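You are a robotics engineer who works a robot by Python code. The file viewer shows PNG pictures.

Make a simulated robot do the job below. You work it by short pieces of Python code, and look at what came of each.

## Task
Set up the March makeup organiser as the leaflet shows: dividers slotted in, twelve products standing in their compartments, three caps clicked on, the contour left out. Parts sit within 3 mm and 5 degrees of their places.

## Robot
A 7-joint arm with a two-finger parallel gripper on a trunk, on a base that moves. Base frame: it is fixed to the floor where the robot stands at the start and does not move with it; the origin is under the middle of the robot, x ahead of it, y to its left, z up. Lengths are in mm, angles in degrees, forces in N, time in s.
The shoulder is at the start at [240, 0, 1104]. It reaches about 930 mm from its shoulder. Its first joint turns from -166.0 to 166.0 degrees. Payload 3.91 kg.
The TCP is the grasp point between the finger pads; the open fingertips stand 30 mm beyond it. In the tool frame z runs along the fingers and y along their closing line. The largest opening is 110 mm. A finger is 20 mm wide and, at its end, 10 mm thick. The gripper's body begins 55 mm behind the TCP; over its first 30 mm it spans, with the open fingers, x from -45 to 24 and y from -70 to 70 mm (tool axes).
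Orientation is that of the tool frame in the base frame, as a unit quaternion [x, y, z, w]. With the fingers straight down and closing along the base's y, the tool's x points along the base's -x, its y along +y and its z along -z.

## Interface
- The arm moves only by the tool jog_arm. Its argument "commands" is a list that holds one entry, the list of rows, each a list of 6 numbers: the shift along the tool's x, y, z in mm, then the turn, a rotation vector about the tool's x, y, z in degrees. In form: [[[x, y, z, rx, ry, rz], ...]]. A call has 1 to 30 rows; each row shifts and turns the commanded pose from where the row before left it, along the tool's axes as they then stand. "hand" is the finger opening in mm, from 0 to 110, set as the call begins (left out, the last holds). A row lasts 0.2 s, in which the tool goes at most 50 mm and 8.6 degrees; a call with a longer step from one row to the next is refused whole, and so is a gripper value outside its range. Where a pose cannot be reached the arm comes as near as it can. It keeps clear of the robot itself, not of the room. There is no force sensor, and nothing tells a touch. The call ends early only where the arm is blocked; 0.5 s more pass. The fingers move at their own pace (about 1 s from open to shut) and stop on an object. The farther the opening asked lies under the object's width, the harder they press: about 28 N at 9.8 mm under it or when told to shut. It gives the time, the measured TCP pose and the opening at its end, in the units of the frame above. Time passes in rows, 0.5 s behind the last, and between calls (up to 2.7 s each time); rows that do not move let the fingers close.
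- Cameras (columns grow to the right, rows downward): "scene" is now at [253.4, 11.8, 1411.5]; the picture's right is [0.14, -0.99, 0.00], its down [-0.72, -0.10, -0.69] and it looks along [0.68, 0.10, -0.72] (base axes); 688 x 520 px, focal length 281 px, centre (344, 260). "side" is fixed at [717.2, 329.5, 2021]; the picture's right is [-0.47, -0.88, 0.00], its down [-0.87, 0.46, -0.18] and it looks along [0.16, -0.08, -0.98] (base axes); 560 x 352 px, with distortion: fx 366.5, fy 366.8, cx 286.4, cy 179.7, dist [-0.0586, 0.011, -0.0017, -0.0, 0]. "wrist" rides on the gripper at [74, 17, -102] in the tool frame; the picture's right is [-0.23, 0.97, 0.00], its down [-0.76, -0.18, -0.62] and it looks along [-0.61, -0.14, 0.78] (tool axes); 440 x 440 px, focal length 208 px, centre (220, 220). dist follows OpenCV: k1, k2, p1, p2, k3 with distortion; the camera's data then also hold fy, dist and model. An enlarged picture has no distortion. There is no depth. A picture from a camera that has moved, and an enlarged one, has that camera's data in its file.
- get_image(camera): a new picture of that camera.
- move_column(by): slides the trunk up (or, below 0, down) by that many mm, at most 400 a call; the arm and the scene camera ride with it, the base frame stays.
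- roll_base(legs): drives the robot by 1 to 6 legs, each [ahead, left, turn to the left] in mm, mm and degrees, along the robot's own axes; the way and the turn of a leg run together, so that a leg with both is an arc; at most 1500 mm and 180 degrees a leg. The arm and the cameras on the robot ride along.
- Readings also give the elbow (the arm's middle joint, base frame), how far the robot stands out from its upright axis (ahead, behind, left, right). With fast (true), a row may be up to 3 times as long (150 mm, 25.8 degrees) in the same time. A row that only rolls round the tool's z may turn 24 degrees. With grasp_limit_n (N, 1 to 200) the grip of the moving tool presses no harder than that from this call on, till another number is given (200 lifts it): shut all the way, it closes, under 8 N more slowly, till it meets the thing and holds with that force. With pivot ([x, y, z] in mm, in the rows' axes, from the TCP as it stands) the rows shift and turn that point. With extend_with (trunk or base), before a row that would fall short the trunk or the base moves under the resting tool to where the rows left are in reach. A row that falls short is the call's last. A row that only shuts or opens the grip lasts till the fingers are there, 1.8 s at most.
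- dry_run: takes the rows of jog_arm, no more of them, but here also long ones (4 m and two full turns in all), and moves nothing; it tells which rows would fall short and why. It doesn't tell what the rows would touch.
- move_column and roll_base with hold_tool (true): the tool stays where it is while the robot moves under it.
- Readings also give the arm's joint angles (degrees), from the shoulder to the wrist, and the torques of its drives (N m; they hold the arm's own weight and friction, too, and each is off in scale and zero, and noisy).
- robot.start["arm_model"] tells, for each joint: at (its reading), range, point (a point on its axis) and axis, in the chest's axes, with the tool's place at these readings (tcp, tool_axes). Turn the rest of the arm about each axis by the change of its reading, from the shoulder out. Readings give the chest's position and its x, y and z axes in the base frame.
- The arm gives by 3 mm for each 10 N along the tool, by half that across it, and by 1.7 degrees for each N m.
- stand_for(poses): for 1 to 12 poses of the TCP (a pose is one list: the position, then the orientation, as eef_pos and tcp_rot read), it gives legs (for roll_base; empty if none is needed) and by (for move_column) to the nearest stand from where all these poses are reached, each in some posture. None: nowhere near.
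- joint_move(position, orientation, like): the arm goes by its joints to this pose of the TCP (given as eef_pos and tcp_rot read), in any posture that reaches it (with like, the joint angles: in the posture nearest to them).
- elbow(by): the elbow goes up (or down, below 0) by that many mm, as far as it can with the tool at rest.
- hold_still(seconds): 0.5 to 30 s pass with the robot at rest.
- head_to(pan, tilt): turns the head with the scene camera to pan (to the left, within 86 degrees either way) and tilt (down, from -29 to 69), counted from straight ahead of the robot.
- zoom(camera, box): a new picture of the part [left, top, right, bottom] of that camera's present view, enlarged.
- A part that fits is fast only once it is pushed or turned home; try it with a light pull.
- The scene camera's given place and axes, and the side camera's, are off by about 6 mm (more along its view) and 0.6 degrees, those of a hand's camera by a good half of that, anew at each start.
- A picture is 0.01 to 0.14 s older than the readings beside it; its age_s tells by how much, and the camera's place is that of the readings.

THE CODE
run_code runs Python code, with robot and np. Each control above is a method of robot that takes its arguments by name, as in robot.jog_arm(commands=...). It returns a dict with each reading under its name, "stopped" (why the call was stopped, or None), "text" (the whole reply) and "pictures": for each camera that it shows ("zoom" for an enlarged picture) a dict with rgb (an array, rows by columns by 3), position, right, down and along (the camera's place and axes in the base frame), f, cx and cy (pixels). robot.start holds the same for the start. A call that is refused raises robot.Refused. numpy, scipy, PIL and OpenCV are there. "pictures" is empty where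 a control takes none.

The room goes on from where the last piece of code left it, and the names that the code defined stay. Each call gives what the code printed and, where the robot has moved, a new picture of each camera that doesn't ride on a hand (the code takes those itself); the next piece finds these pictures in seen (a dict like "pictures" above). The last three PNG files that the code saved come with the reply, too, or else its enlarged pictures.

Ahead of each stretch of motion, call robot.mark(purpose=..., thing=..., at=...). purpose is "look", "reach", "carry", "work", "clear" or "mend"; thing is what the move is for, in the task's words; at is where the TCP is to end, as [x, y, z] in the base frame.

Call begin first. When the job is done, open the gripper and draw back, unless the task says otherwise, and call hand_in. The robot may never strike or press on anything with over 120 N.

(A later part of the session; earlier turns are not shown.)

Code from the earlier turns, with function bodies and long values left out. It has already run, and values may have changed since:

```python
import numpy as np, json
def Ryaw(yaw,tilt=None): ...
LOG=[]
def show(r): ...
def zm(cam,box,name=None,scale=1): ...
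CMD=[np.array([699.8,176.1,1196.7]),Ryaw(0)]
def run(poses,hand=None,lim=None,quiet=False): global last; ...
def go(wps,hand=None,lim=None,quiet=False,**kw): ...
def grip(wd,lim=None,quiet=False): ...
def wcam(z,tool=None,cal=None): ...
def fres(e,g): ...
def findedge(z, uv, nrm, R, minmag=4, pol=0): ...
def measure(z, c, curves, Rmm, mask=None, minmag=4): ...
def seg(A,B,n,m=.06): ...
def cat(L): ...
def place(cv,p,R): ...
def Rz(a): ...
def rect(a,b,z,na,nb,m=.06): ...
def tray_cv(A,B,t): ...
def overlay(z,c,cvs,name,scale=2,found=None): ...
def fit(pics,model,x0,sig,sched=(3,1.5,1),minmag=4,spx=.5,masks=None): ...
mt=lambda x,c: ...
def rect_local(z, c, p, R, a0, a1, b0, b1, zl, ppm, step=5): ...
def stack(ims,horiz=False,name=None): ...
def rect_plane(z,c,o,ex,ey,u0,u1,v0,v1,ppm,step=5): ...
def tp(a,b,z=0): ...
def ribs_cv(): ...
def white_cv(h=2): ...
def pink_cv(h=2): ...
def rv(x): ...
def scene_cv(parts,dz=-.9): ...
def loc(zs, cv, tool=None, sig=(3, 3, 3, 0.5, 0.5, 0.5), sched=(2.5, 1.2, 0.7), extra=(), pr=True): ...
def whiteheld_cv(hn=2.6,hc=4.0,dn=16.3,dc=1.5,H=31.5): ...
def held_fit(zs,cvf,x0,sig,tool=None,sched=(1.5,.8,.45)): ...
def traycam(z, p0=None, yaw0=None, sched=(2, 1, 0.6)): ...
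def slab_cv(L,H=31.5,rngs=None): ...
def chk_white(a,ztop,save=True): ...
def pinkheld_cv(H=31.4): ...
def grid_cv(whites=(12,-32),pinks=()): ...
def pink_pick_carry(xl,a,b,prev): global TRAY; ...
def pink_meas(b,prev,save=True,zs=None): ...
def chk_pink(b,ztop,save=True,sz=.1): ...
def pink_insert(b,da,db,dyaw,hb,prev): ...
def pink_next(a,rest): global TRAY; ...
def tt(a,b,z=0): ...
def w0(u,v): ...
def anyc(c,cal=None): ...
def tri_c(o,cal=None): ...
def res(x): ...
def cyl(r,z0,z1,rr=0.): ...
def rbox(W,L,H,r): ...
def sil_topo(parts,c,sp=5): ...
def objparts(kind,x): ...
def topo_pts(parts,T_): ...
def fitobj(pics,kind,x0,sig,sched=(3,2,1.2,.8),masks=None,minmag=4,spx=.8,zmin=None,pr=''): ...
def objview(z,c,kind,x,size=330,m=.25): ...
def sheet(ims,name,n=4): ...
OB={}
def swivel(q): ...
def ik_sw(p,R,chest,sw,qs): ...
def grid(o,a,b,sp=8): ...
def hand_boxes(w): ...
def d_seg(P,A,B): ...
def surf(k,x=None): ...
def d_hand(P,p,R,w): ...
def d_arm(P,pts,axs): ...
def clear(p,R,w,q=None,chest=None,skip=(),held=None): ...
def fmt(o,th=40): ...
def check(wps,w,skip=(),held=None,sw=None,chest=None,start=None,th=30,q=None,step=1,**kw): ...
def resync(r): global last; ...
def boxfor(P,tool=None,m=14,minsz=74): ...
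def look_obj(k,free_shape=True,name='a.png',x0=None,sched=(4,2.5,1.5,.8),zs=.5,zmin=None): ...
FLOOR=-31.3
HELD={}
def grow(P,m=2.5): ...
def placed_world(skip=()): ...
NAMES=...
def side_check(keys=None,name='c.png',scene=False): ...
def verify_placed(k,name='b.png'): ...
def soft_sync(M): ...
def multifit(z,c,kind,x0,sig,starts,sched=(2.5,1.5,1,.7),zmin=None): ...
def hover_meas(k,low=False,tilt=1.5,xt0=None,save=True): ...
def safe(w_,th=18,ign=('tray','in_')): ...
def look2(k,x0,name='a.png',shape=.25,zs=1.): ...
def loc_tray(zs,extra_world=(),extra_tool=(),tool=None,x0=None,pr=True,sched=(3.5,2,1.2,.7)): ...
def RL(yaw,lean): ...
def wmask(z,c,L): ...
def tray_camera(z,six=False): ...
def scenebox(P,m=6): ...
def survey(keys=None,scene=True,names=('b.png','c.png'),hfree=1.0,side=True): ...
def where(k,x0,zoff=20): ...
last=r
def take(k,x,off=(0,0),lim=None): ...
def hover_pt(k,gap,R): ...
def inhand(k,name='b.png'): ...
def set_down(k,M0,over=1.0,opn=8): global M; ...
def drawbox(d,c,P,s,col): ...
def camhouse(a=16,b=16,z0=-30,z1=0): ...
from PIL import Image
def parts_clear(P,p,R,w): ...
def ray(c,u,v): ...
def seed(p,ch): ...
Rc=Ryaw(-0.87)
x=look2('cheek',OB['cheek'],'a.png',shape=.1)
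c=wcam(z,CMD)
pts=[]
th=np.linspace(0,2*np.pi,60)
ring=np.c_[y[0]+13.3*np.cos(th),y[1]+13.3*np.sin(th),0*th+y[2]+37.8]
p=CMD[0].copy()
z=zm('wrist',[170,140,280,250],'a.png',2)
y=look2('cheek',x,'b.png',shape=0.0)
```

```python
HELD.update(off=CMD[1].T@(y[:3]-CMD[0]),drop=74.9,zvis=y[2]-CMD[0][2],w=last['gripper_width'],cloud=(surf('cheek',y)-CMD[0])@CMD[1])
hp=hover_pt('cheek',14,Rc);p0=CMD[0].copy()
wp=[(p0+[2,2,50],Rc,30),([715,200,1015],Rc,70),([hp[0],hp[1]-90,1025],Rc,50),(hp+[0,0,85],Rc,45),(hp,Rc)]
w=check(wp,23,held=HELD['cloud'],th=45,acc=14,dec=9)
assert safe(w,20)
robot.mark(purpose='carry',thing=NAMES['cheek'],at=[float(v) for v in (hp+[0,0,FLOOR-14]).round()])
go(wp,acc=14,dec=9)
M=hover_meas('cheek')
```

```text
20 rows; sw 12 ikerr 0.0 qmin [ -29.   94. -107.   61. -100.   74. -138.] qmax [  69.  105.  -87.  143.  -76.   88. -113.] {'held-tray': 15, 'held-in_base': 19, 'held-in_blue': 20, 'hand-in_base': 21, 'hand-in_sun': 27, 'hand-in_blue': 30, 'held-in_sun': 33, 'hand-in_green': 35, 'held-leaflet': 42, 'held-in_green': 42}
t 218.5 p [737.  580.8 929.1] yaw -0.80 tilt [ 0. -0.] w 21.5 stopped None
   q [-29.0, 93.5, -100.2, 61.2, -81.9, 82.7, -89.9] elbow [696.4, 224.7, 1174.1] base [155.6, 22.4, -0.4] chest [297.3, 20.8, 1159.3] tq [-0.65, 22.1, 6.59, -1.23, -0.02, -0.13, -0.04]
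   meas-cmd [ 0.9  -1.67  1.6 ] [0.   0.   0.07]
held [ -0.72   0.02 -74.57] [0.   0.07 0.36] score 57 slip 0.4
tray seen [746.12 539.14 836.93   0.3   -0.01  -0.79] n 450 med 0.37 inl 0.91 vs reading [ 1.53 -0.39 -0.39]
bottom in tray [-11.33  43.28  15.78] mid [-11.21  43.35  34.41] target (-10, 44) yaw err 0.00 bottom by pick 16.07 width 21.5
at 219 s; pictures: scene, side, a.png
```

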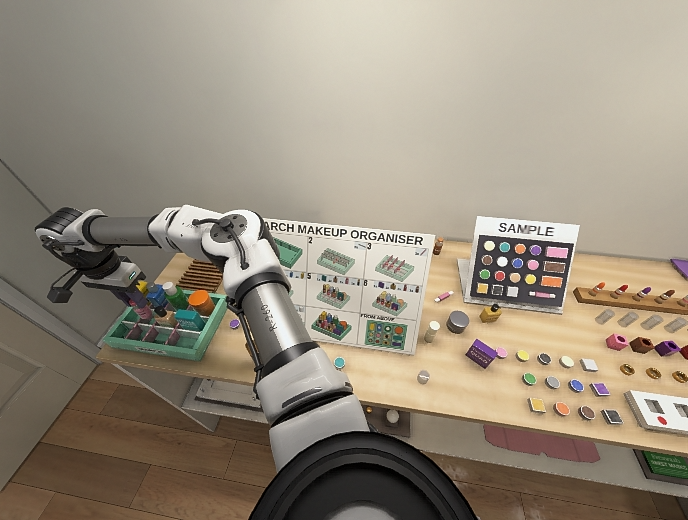

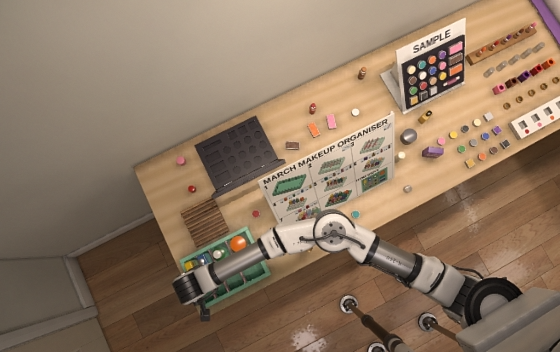

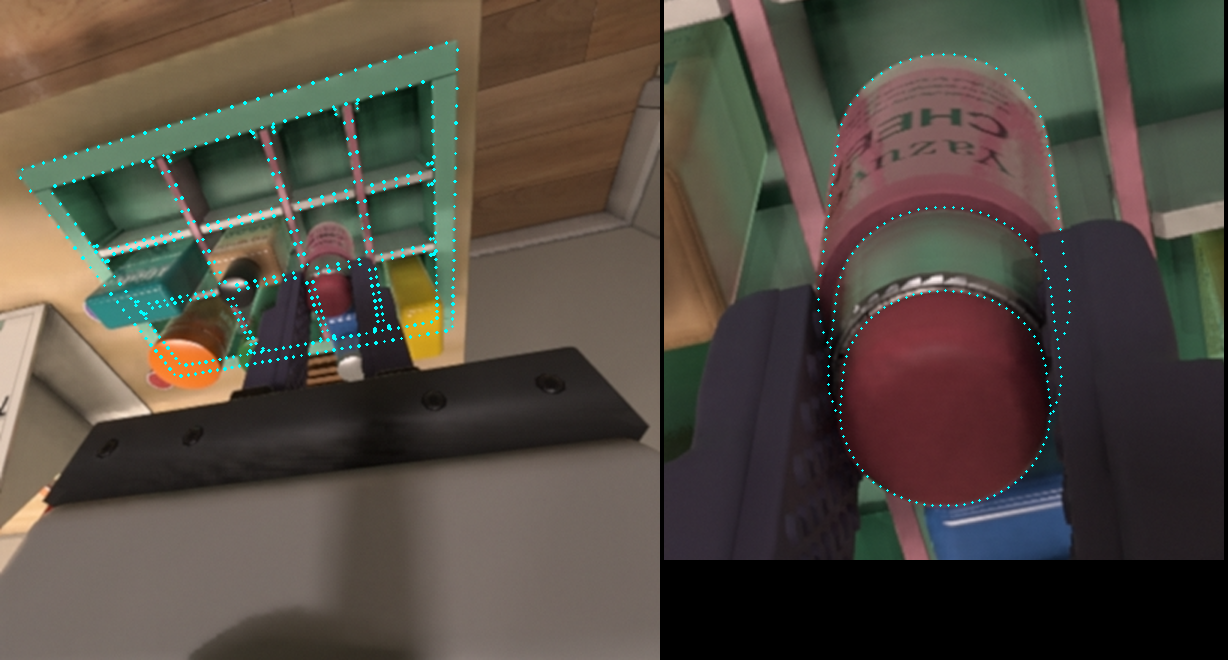

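```python
ok=set_down('cheek',M,over=0.8,opn=8);print(ok);show(last)
z=robot.get_image(camera='wrist')['pictures']['wrist'];Image.fromarray(z['rgb']).resize((880,880)).save('b.png')
```

```text
held [ -0.69  -0.11 -74.42] [0.   0.07 0.36] score 36 slip 0.1
tray seen [746.48 538.51 838.71   0.28   0.    -0.8 ] n 360 med 0.35 inl 0.87 vs reading [ 0.51 -0.82 -0.11]
bottom in tray [-10.64  44.11 -28.57] mid [-10.53  44.17  -9.98] target (-10, 44) yaw err 0.00 bottom by pick -28.29 width 21.5
held back by 0.5 tq [-0.84, 21.39, 6.5, -1.71, -0.03, -0.14, -0.05]
tray seen [746.92 538.61 837.75   0.26  -0.    -0.79] n 355 med 0.36 inl 0.86 vs reading [ 0.45  0.04 -0.69]
obj-tool [ -0.44  -0.29 -74.32] yaw 0.7862257855778572 in tray [-10.4   43.68 -31.16] [38, 36, 36, 29, 20]
True
t 221.4 p [737.5 581.6 880.3] yaw -0.80 tilt [ 0. -0.] w 29.4 stopped None
   q [-29.9, 89.6, -102.2, 59.4, -84.0, 79.3, -90.5] elbow [695.3, 228.0, 1147.9] base [155.6, 22.4, -0.4] chest [297.3, 20.8, 1159.3] tq [-0.07, 22.59, 6.6, -1.23, 0.07, -0.03, 0.03]
at 221 s; pictures: scene, side, a.png, b.png
```

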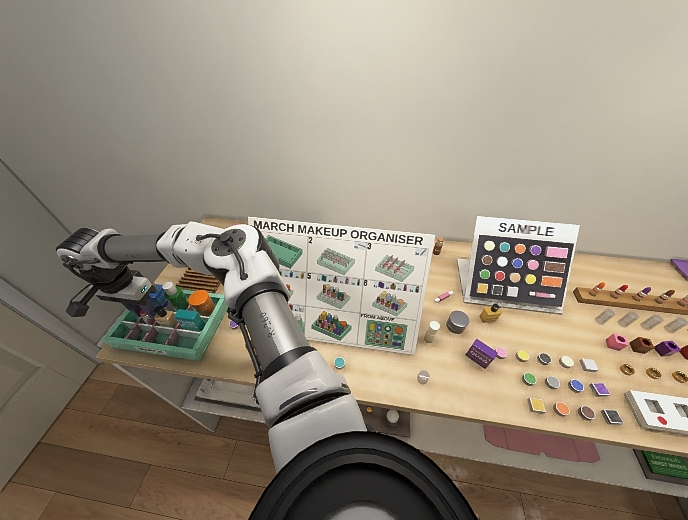

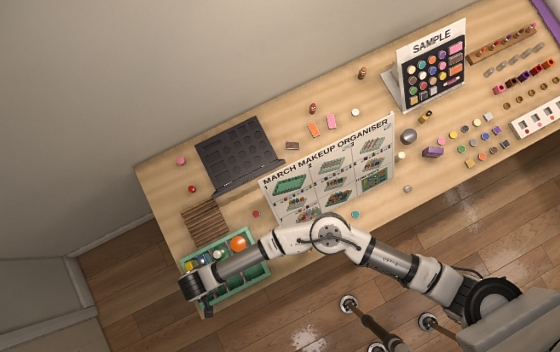

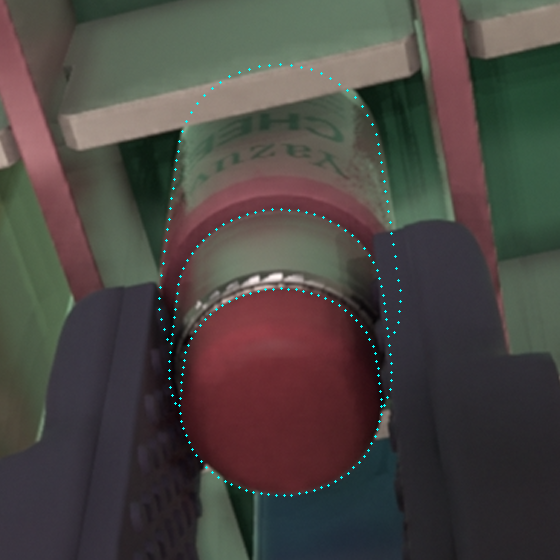

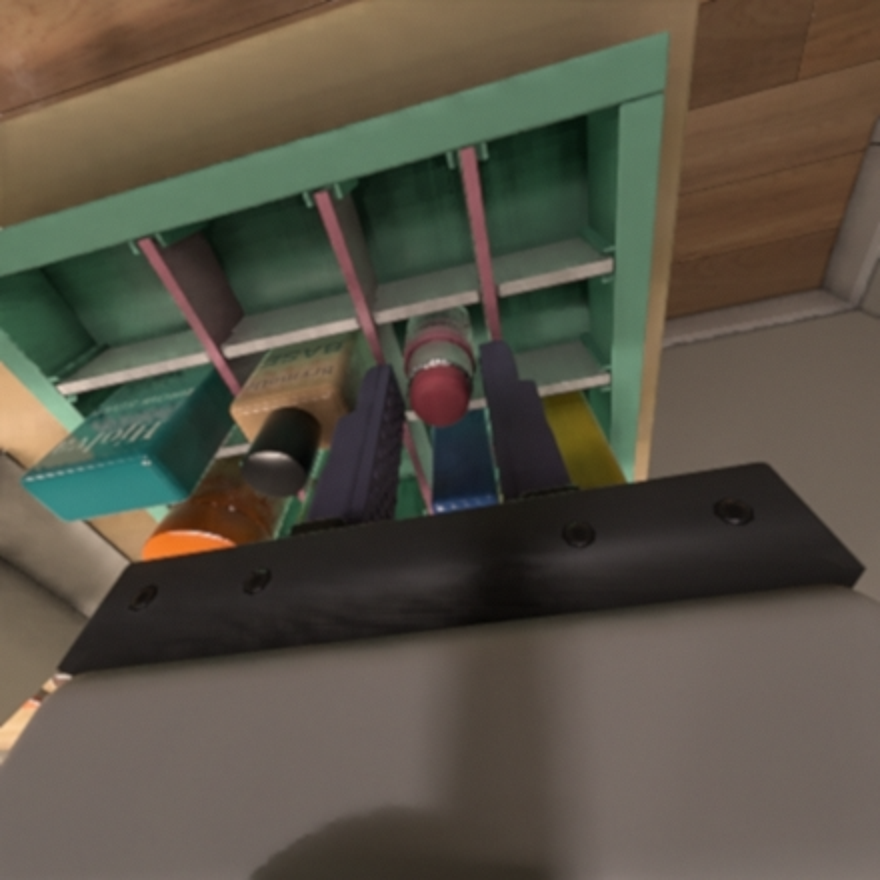

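```python
mk=OB['masc'];p0=CMD[0].copy()
wp=[(p0+[0,0,75],Rc,30),([705,480,985],Rc,50),([mk[0],mk[1],990],Rc,45),([mk[0],mk[1],940],Rc)]
w=check(wp,29.4,skip=('in_cheek',),th=45)
assert safe(w,15)
robot.mark(purpose='reach',thing=NAMES['masc'],at=[675.,277.,890.])
go(wp,acc=16,dec=10)
x=look2('masc',OB['masc'],'a.png',shape=.1)
assert np.linalg.norm(x[:2]-mk[:2])<5
go([([x[0],x[1],925],Rc,8),([x[0],x[1],890],Rc)],hand=38,v=25,acc=10,dec=7)
x=look2('masc',x,'b.png',shape=.1)
s=survey(['cheek','base'],scene=False,names=('c.png',))
```

```text
12 rows; sw 10 ikerr 0.0 qmin [ -30.   90. -102.   60.  -87.   80. -123.] qmax [  21.  101.  -91.  128.  -81.   85. -105.] {'hand-in_base': 7, 'hand-masc': 19, 'hand-in_sun': 20, 'hand-in_blue': 22, 'hand-tray': 23, 'hand-in_green': 28}
t 224.4 p [675.9 277.4 940.6] yaw -0.80 tilt [ 0. -0.] w 29.4 stopped None
   q [20.1, 100.8, -97.6, 128.0, -86.0, 77.4, -72.7] elbow [740.4, -70.0, 1222.5] base [155.6, 22.4, -0.4] chest [297.4, 20.8, 1159.3] tq [-0.14, 13.95, 6.59, -1.1, -0.03, -0.09, 0.09]
   meas-cmd [0.44 0.55 0.6 ] [0.   0.   0.07]
masc [675.19 276.4  799.22   0.     0.     0.    22.36  90.7 ] score [56, 56, 55, 55, 55] obj-tool [  -0.27   -0.45 -140.78]
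t 225.9 p [674.2 276.8 890. ] yaw -0.69 tilt [ 0. -0.] w 37.6 stopped None
   q [18.6, 97.2, -104.7, 127.4, -93.1, 74.0, -71.0] elbow [746.9, -62.9, 1193.1] base [155.6, 22.4, -0.4] chest [297.4, 20.9, 1159.3] tq [0.23, 14.14, 7.0, -0.6, 0.13, -0.06, 0.01]
   meas-cmd [-0.99  0.4   0.  ] [0.   0.   0.18]
masc [677.51 276.89 800.62   0.     0.     0.    22.42  90.49] score [50, 50, 50, 50, 49] obj-tool [  2.32   0.49 -89.38]
side tray [745.4  538.4  838.61  -0.94] 424 0.27
   cheek   off by (-0.6, -0.9, 0.0) mm, 0.0 deg [16, 12, 16, 11, 15]
   base    off by (-1.5, 0.1, 0.0) mm, -0.9 deg [24, 20, 25, 17, 14]
at 226 s; pictures: scene, side, a.png, b.png, c.png
```

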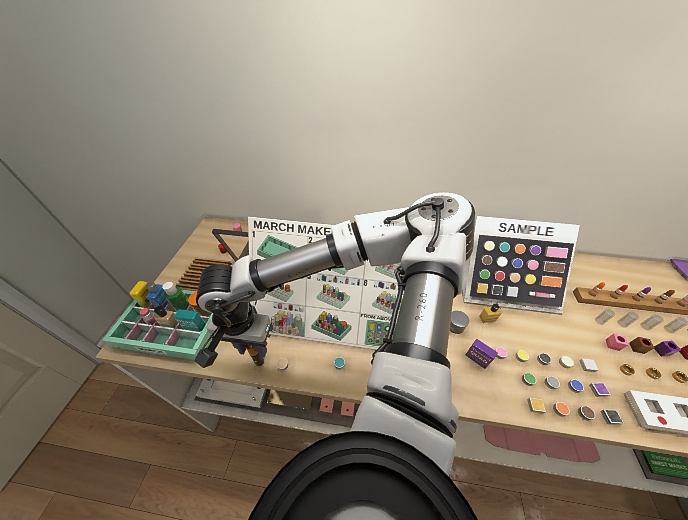

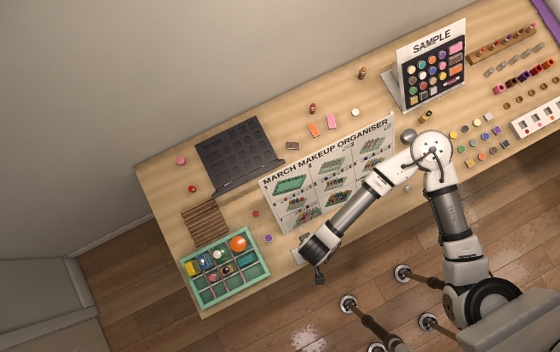

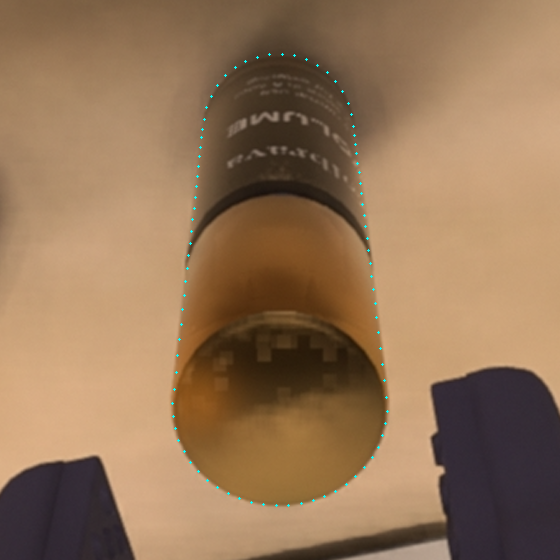

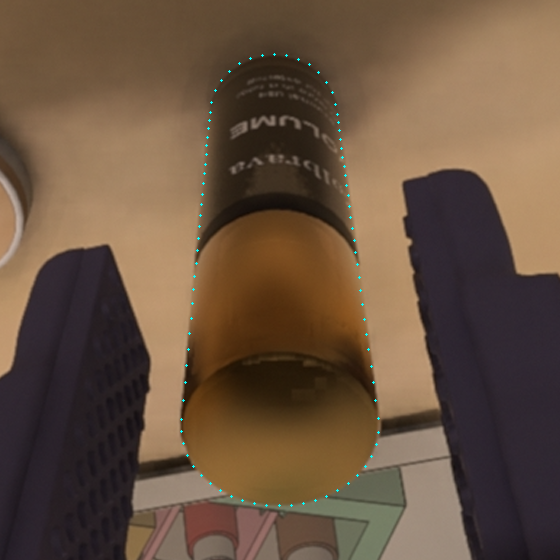

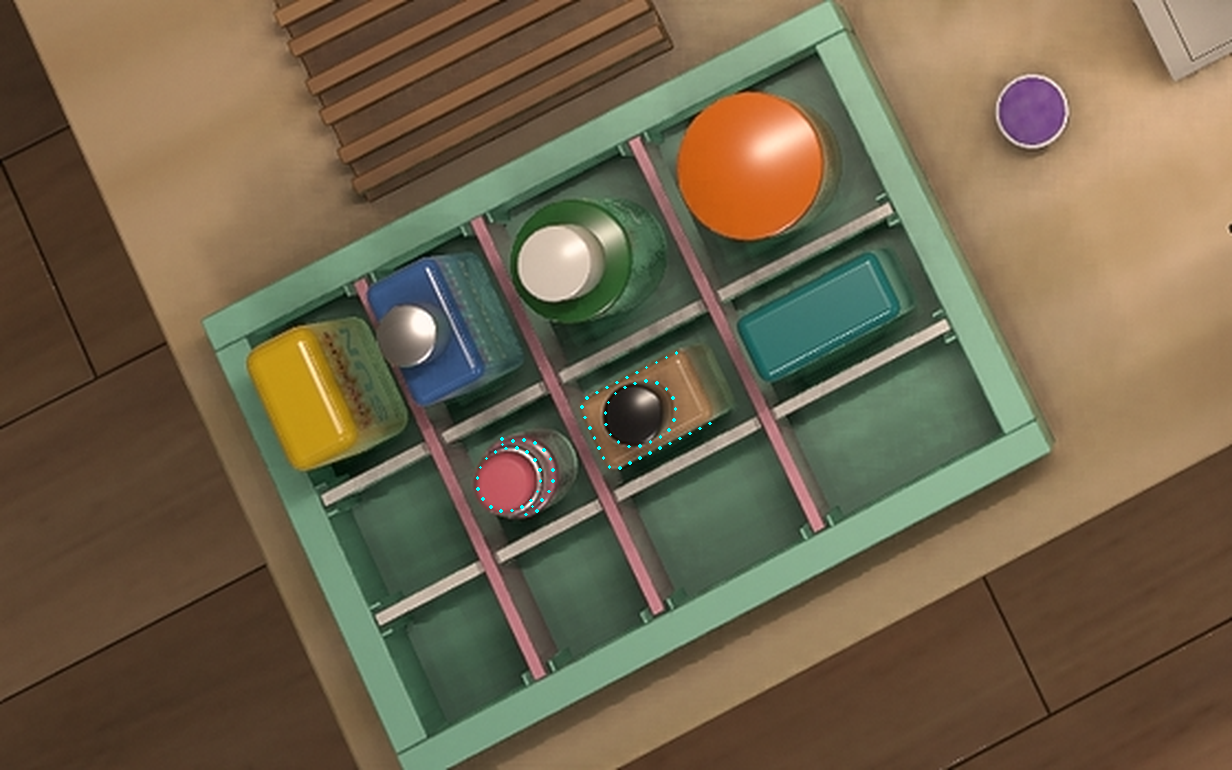

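```python
OB['masc'][6:]=x[6:]
take('masc',x);print({k:v for k,v in HELD.items() if k!='cloud'})
assert 20.5<HELD['w']<23.5
hp=hover_pt('masc',14,Rc);p0=CMD[0].copy()
wp=[(p0+[1,2,70],Rc,40),([695,430,1020],Rc,50),([hp[0]-12,hp[1]-20,1015],Rc,40),(hp+[0,0,35],Rc,20),(hp,Rc)]
w=check(wp,23,held=HELD['cloud'],th=45,acc=14,dec=9)
assert safe(w,20) and min(w.values())>10
robot.mark(purpose='carry',thing=NAMES['masc'],at=[float(v) for v in (hp+[0,0,FLOOR-14]).round()])
go(wp,acc=14,dec=9)
M=hover_meas('masc')
```

```text
grip width 22.1
{'k': 'masc', 'off': array([ 0.  ,  0.  , 89.38]), 'dyaw': np.float64(0.8700000000000001), 'drop': np.float64(89.63870804543785), 'w': 22.1, 'zvis': np.float64(-89.37741609087595)}
15 rows; sw 13 ikerr 0.0 qmin [ -39.   94. -104.   44.  -92.   74. -130.] qmax [  20.  104.  -93.  127.  -76.   88. -105.] {'held-tray': 17, 'held-in_sun': 20, 'held-in_cheek': 21, 'hand-in_sun': 33, 'held-in_blue': 35, 'held-in_base': 37, 'hand-in_blue': 41}
t 230.6 p [734.3 626.5 941.6] yaw -0.80 tilt [ 0. -0.] w 21.7 stopped None
   q [-39.5, 92.7, -99.5, 44.0, -81.2, 85.4, -96.4] elbow [653.8, 274.8, 1167.3] base [155.6, 22.4, -0.4] chest [297.3, 20.9, 1159.3] tq [-0.09, 24.01, 4.9, -1.63, 0.06, -0.15, 0.05]
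   meas-cmd [-2.34  0.16 -0.64] [0.   0.   0.07]
held [ -0.4    0.35 -88.6 ] [ 0.    0.02 -0.63] score 23 slip 0.8
tray seen [748.62 537.45 839.56   0.41  -0.02  -0.81] n 322 med 0.30 inl 0.93 vs reading [ 1.46 -0.62  0.45]
bottom in tray [-13.66  89.15  13.44] mid [-13.9   89.3   35.66] target (-10, 88) yaw err 0.00 bottom by pick 13.81 width 21.7
at 231 s; pictures: scene, side, a.png
```

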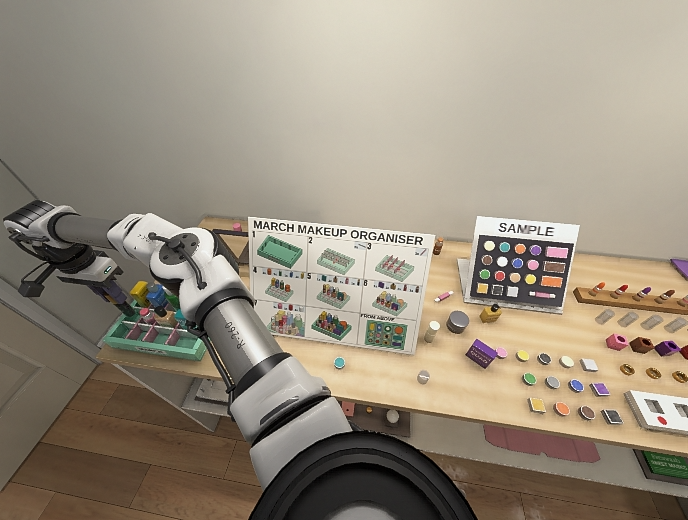

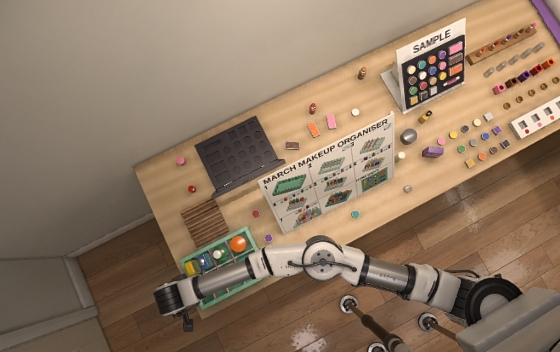

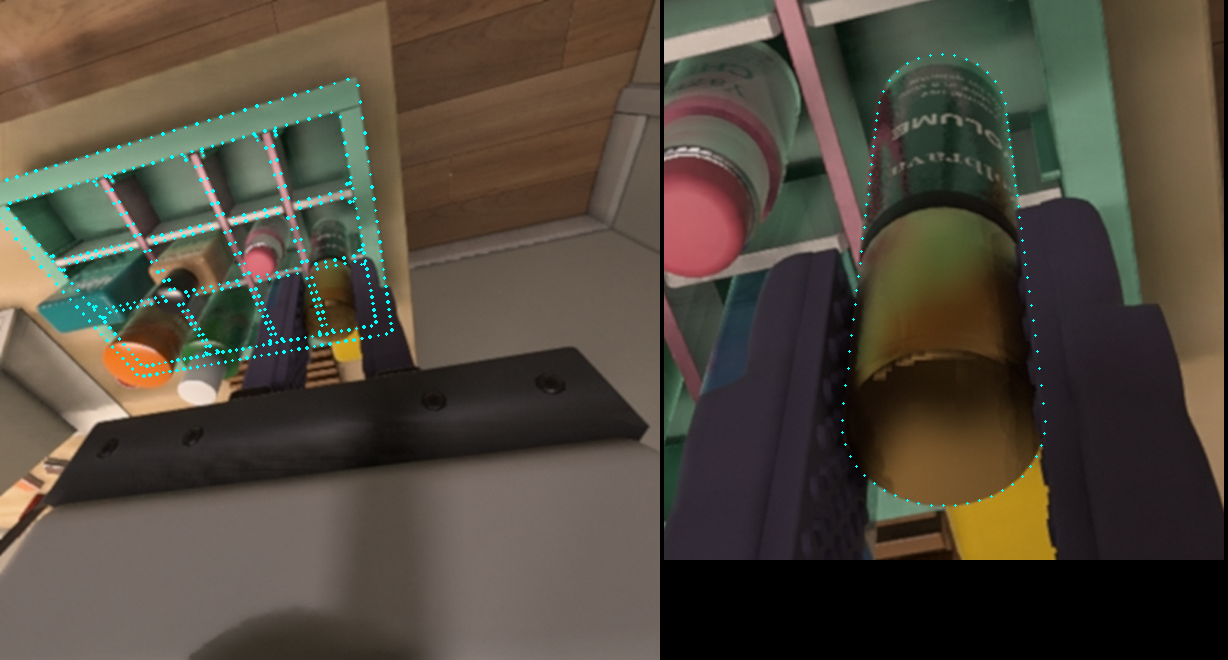

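```python
ok=set_down('masc',M,over=0.5,opn=8);print(ok);show(last)
z=robot.get_image(camera='wrist')['pictures']['wrist'];Image.fromarray(z['rgb']).resize((880,880)).save('b.png')
```

```text
held [ -0.44   0.29 -88.43] [ 0.    0.02 -0.63] score 11 slip 0.2
tray seen [746.27 538.08 838.33   0.03  -0.01  -0.89] n 265 med 0.32 inl 0.91 vs reading [ 0.14 -0.2  -1.08]
bottom in tray [ -8.14  87.28 -24.98] mid [-8.38 87.28 -2.81] target (-10, 88) yaw err 0.00 bottom by pick -25.20 width 21.7
held back by 5.4 tq [0.29, 20.97, 4.06, -2.16, 0.06, 0.28, -0.03]
tray seen [746.17 537.72 836.14  -0.11   0.1   -0.86] n 270 med 0.30 inl 0.90 vs reading [ 1.08 -1.19  1.06]
obj-tool [ -1.52   0.16 -88.19] yaw 0.8635972057761344 in tray [-10.32  88.14 -29.08] [14, 14, 14, 14, 4]
True
t 233.7 p [737.9 626.7 895.1] yaw -0.92 tilt [ 0.23 -0.  ] w 29.9 stopped None
   q [-39.9, 89.0, -100.8, 42.6, -82.7, 81.8, -97.4] elbow [653.9, 279.8, 1146.2] base [155.6, 22.4, -0.4] chest [297.3, 20.8, 1159.3] tq [-0.24, 23.38, 5.05, -1.88, -0.02, -0.12, 0.04]
at 234 s; pictures: scene, side, a.png, b.png
```

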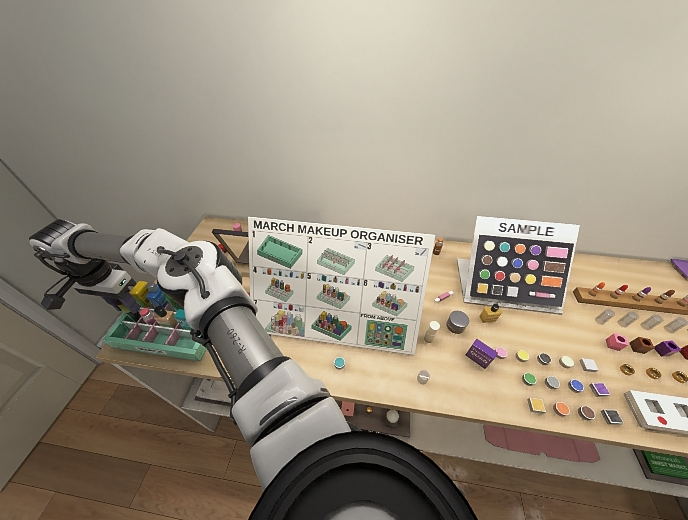

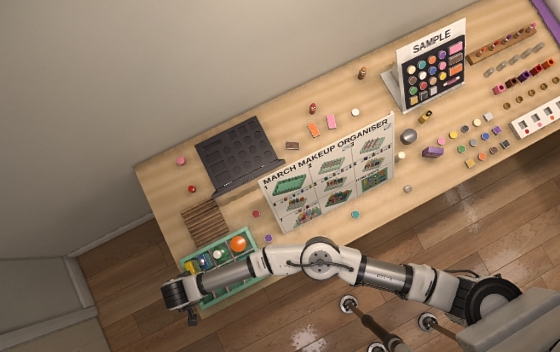

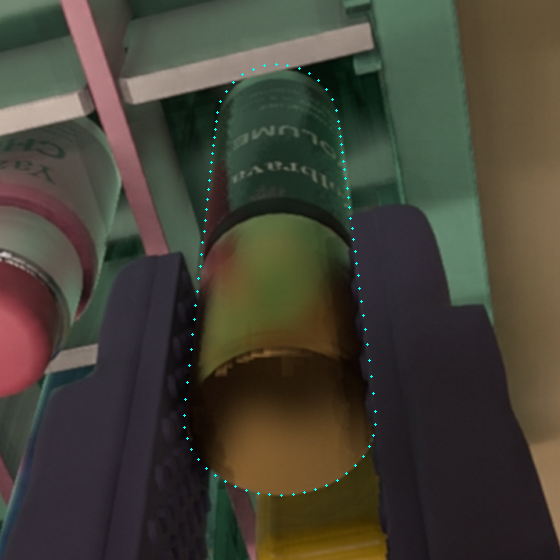

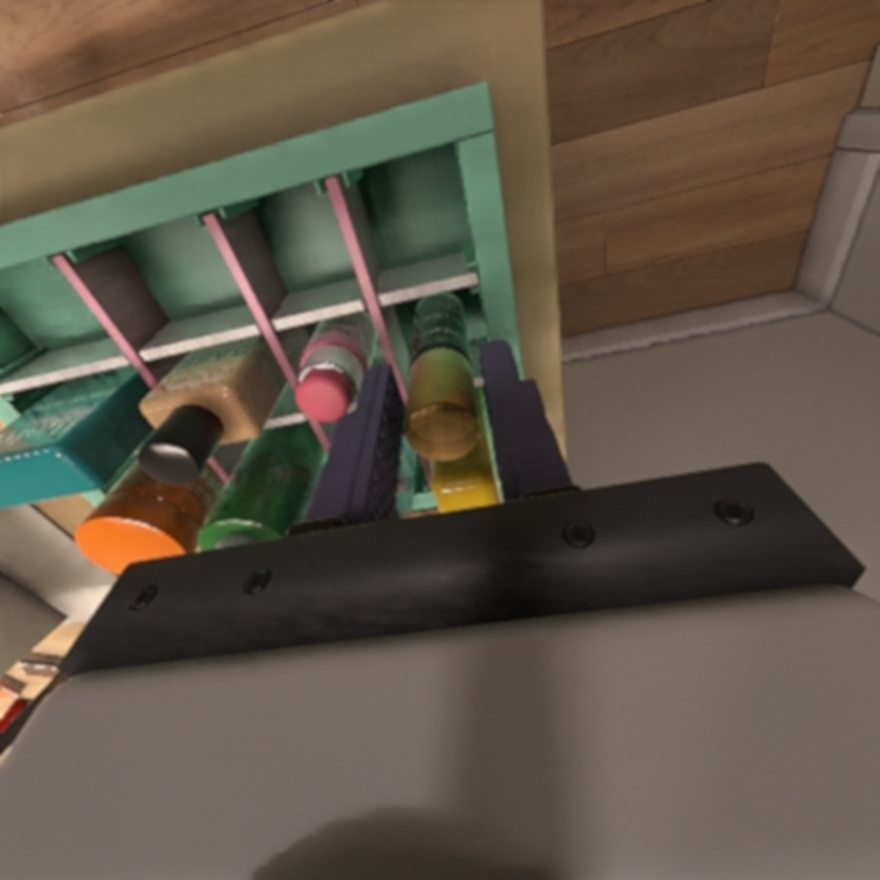

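```python
qd=OB['quad'];p0=CMD[0].copy();Rq=Ryaw(qd[3])
w1=[(p0+[0,0,50],Rc,15),(p0+[-6,-14,68],Rc)]
w=check(w1,30,skip=('in_masc',),th=45)
wp=[([722,480,1000],Ryaw(-3),70),([725,-130,1000],Ryaw(-28),80),([qd[0],qd[1],965],Rq,55),([qd[0],qd[1],869],Rq)]
w2=check(wp,70,skip=('quad',),th=45,start=[w1[-1][0],Rc])
assert safe(w2,20) and min(w2.values())>15
go(w1,acc=16,dec=14,quiet=True)
robot.mark(purpose='reach',thing=NAMES['quad'],at=[753.,-247.,869.])
go(wp,hand=70,acc=16,dec=8)
x=look2('quad',qd,'a.png',shape=.1)
z=robot.get_image(camera='wrist')['pictures']['wrist'];Image.fromarray(z['rgb']).resize((880,880)).save('b.png')
s=survey(['cheek','masc'],scene=False,names=('c.png',))
```

```text
5 rows; sw 10 ikerr 0.0 qmin [ -40.   90. -101.   43.  -82.   83. -130.] qmax [ -35.   95.  -98.   51.  -81.   86. -126.] {'hand-in_cheek': 9, 'hand-in_sun': 20, 'hand-in_blue': 22, 'hand-tray': 34}
24 rows; sw 10 ikerr 0.0 qmin [ -33.   92. -104.   55.  -94.   76. -157.] qmax [  94.  102.  -86.  137.  -79.   86. -104.] {'hand-grey': 26, 'hand-in_masc': 38}
t 240.6 p [ 753.5 -246.5  869.2] yaw -35.53 tilt [0.03 0.11] w 70.0 stopped None
   q [92.5, 91.4, -103.4, 113.7, -94.1, 77.3, -123.2] elbow [417.9, -345.1, 1155.3] base [155.6, 22.4, -0.4] chest [298.5, 20.1, 1155.2] tq [-0.15, 15.42, 7.76, -0.26, -0.06, -0.11, 0.07]
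   meas-cmd [0.31 0.66 0.2 ] [ 0.03  0.11 -0.09]
quad [ 753.09 -247.35  797.95  -35.41    0.      0.     21.84   51.81   57.65    2.01] score [71, 71, 71, 71, 71] obj-tool [ -0.1   -0.19 -71.05]
side tray [745.4  538.38 838.61  -0.94] 413 0.26
   cheek   off by (-0.5, -1.0, 0.0) mm, 0.0 deg [16, 11, 14, 15, 18]
   masc    off by (1.1, 0.5, 0.0) mm, 0.0 deg [14, 15, 4, 14, 14]
at 241 s; pictures: scene, side, a.png, b.png, c.png
```

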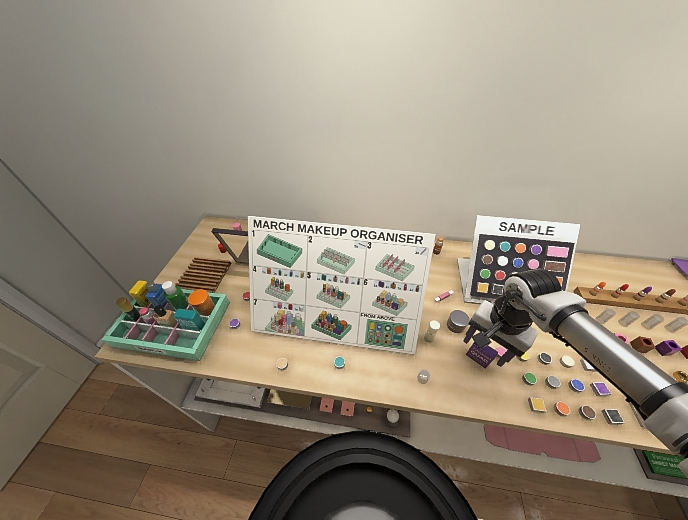

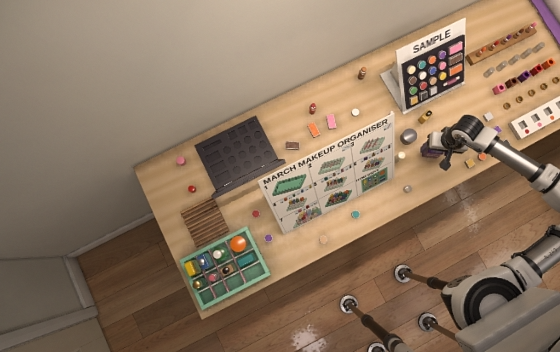

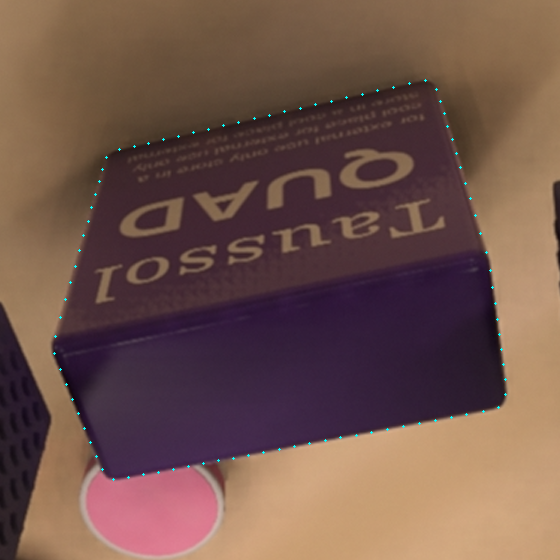

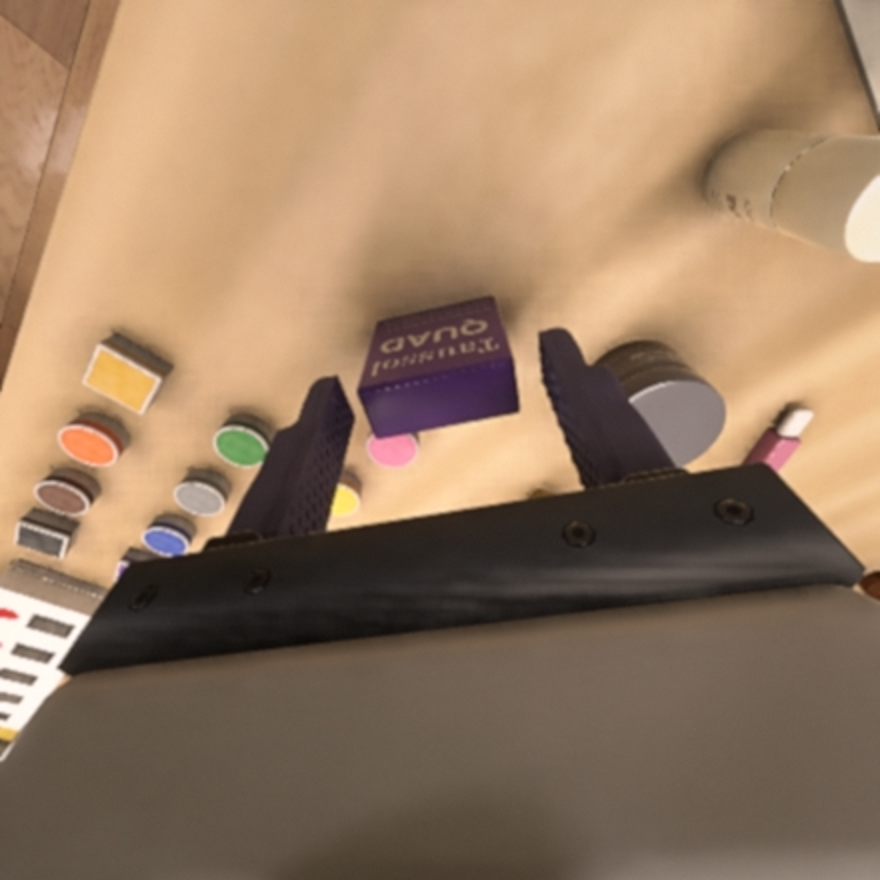

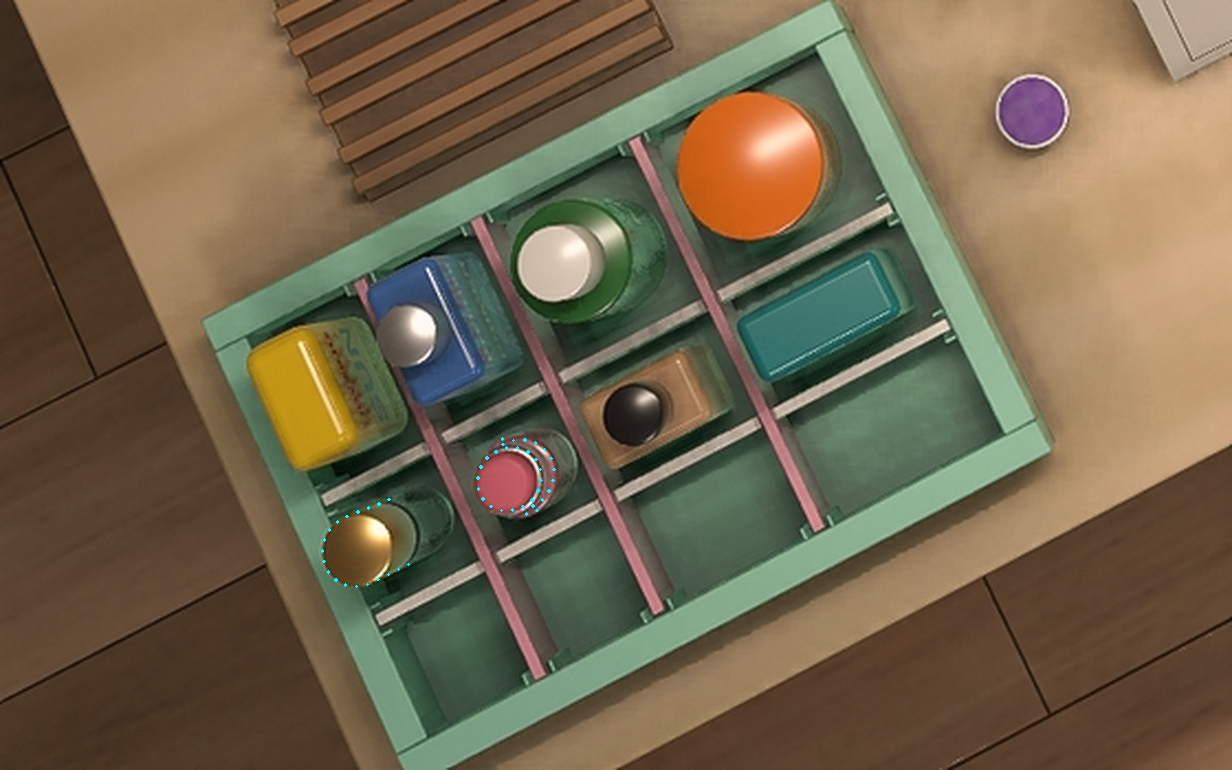

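```python
OB['quad'][6:]=x[6:]
take('quad',x);HELD['dyaw']=0;print({k:v for k,v in HELD.items() if k!='cloud'})
assert 50<HELD['w']<53
hp=hover_pt('quad',14,Rc);p0=CMD[0].copy()
wp=[(p0+[-3,3,90],Rq,55),([715,-60,995],Ryaw(-22),80),([700,330,990],Rc,60),([hp[0],hp[1],975],Rc,40),(hp,Rc)]
w=check(wp,52,held=HELD['cloud'],th=45,acc=14,dec=9)
assert safe(w,20) and min(w.values())>10
robot.mark(purpose='carry',thing=NAMES['quad'],at=[float(v) for v in (hp+[0,0,FLOOR-14]).round()])
go(wp,acc=14,dec=9)
M=hover_meas('quad')
```

```text
grip width 50.8
{'k': 'quad', 'off': array([ 0.  ,  0.  , 71.05]), 'dyaw': 0, 'drop': np.float64(70.2567894825653), 'w': 50.8, 'zvis': np.float64(-71.05357896513055)}
22 rows; sw 9 ikerr 0.0 qmin [  -9.   92. -103.   96.  -93.   78. -156.] qmax [  94.  101.  -85.  139.  -80.   85. -107.] {'held-tray': 15, 'held-in_teal': 21, 'hand-in_teal': 25, 'held-in_base': 32, 'hand-grey': 35, 'hand-in_base': 35, 'held-grey': 42}
t 246.7 p [688.5 465.  923.7] yaw -0.92 tilt [0.   0.11] w 0.0 stopped None
   q [-9.6, 97.5, -100.9, 96.5, -83.4, 78.3, -74.6] elbow [744.1, 113.3, 1196.2] base [155.6, 22.4, -0.4] chest [298.6, 20.1, 1155.2] tq [0.24, 18.11, 8.29, -1.81, -0.04, -0.24, 0.0]
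   meas-cmd [-1.68 -0.03  0.84] [ 0.    0.11 -0.05]
held [ -0.66   3.23 -75.27] [-1.78  1.02 -0.  ] score 17 slip -4.2
tray seen [746.71 538.66 838.35   0.01  -0.12  -0.88] n 264 med 0.29 inl 0.93 vs reading [0.06 0.44 0.43]
bottom in tray [-56.08 -71.28   9.37] mid [-56.04 -71.6   27.98] target (-54, -74) yaw err -0.90 bottom by pick 10.03 width 0.0
at 247 s; pictures: scene, side, a.png
```

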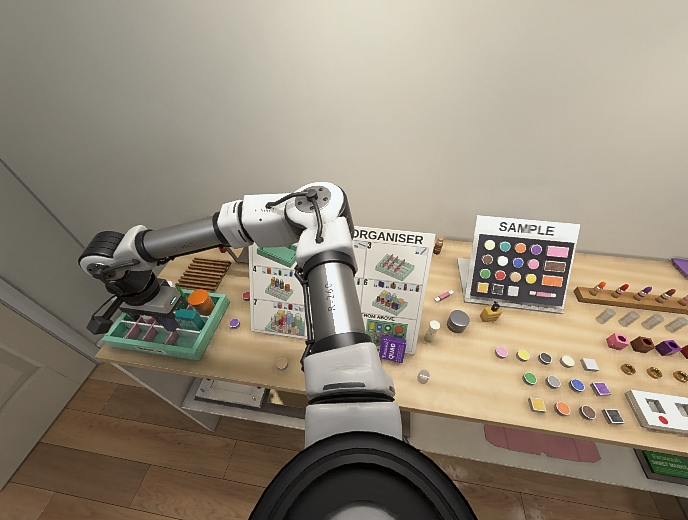

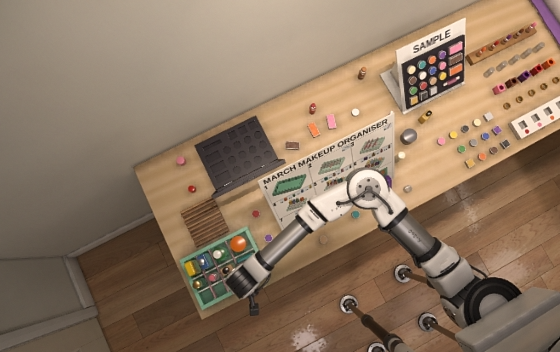

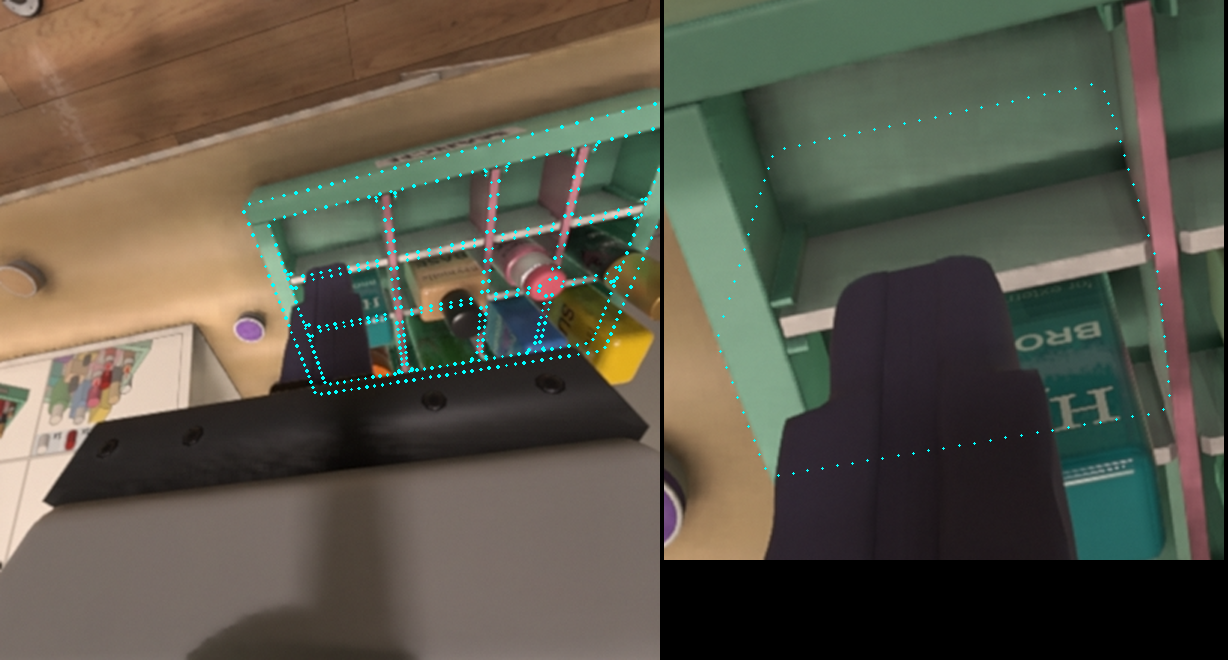

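```python
Q1=zm('scene',[365,320,425,380],'a.png',1.5)
Q2=zm('side',[365,160,415,210],'b.png',1.8)
Q3=zm('scene',[230,200,530,420],'c.png',1.6)
for l in LOG[-3:]: print(l[0],l[2]['gripper_width'],l[2]['time'])
```

```text
[ 753.19 -247.16  869.  ] 70.0 240.6
[ 753.19 -247.16  869.  ] 50.8 241.8
[690.18 465.03 922.86] 0.0 246.7
at 247 s; pictures: a.png, b.png, c.png
```

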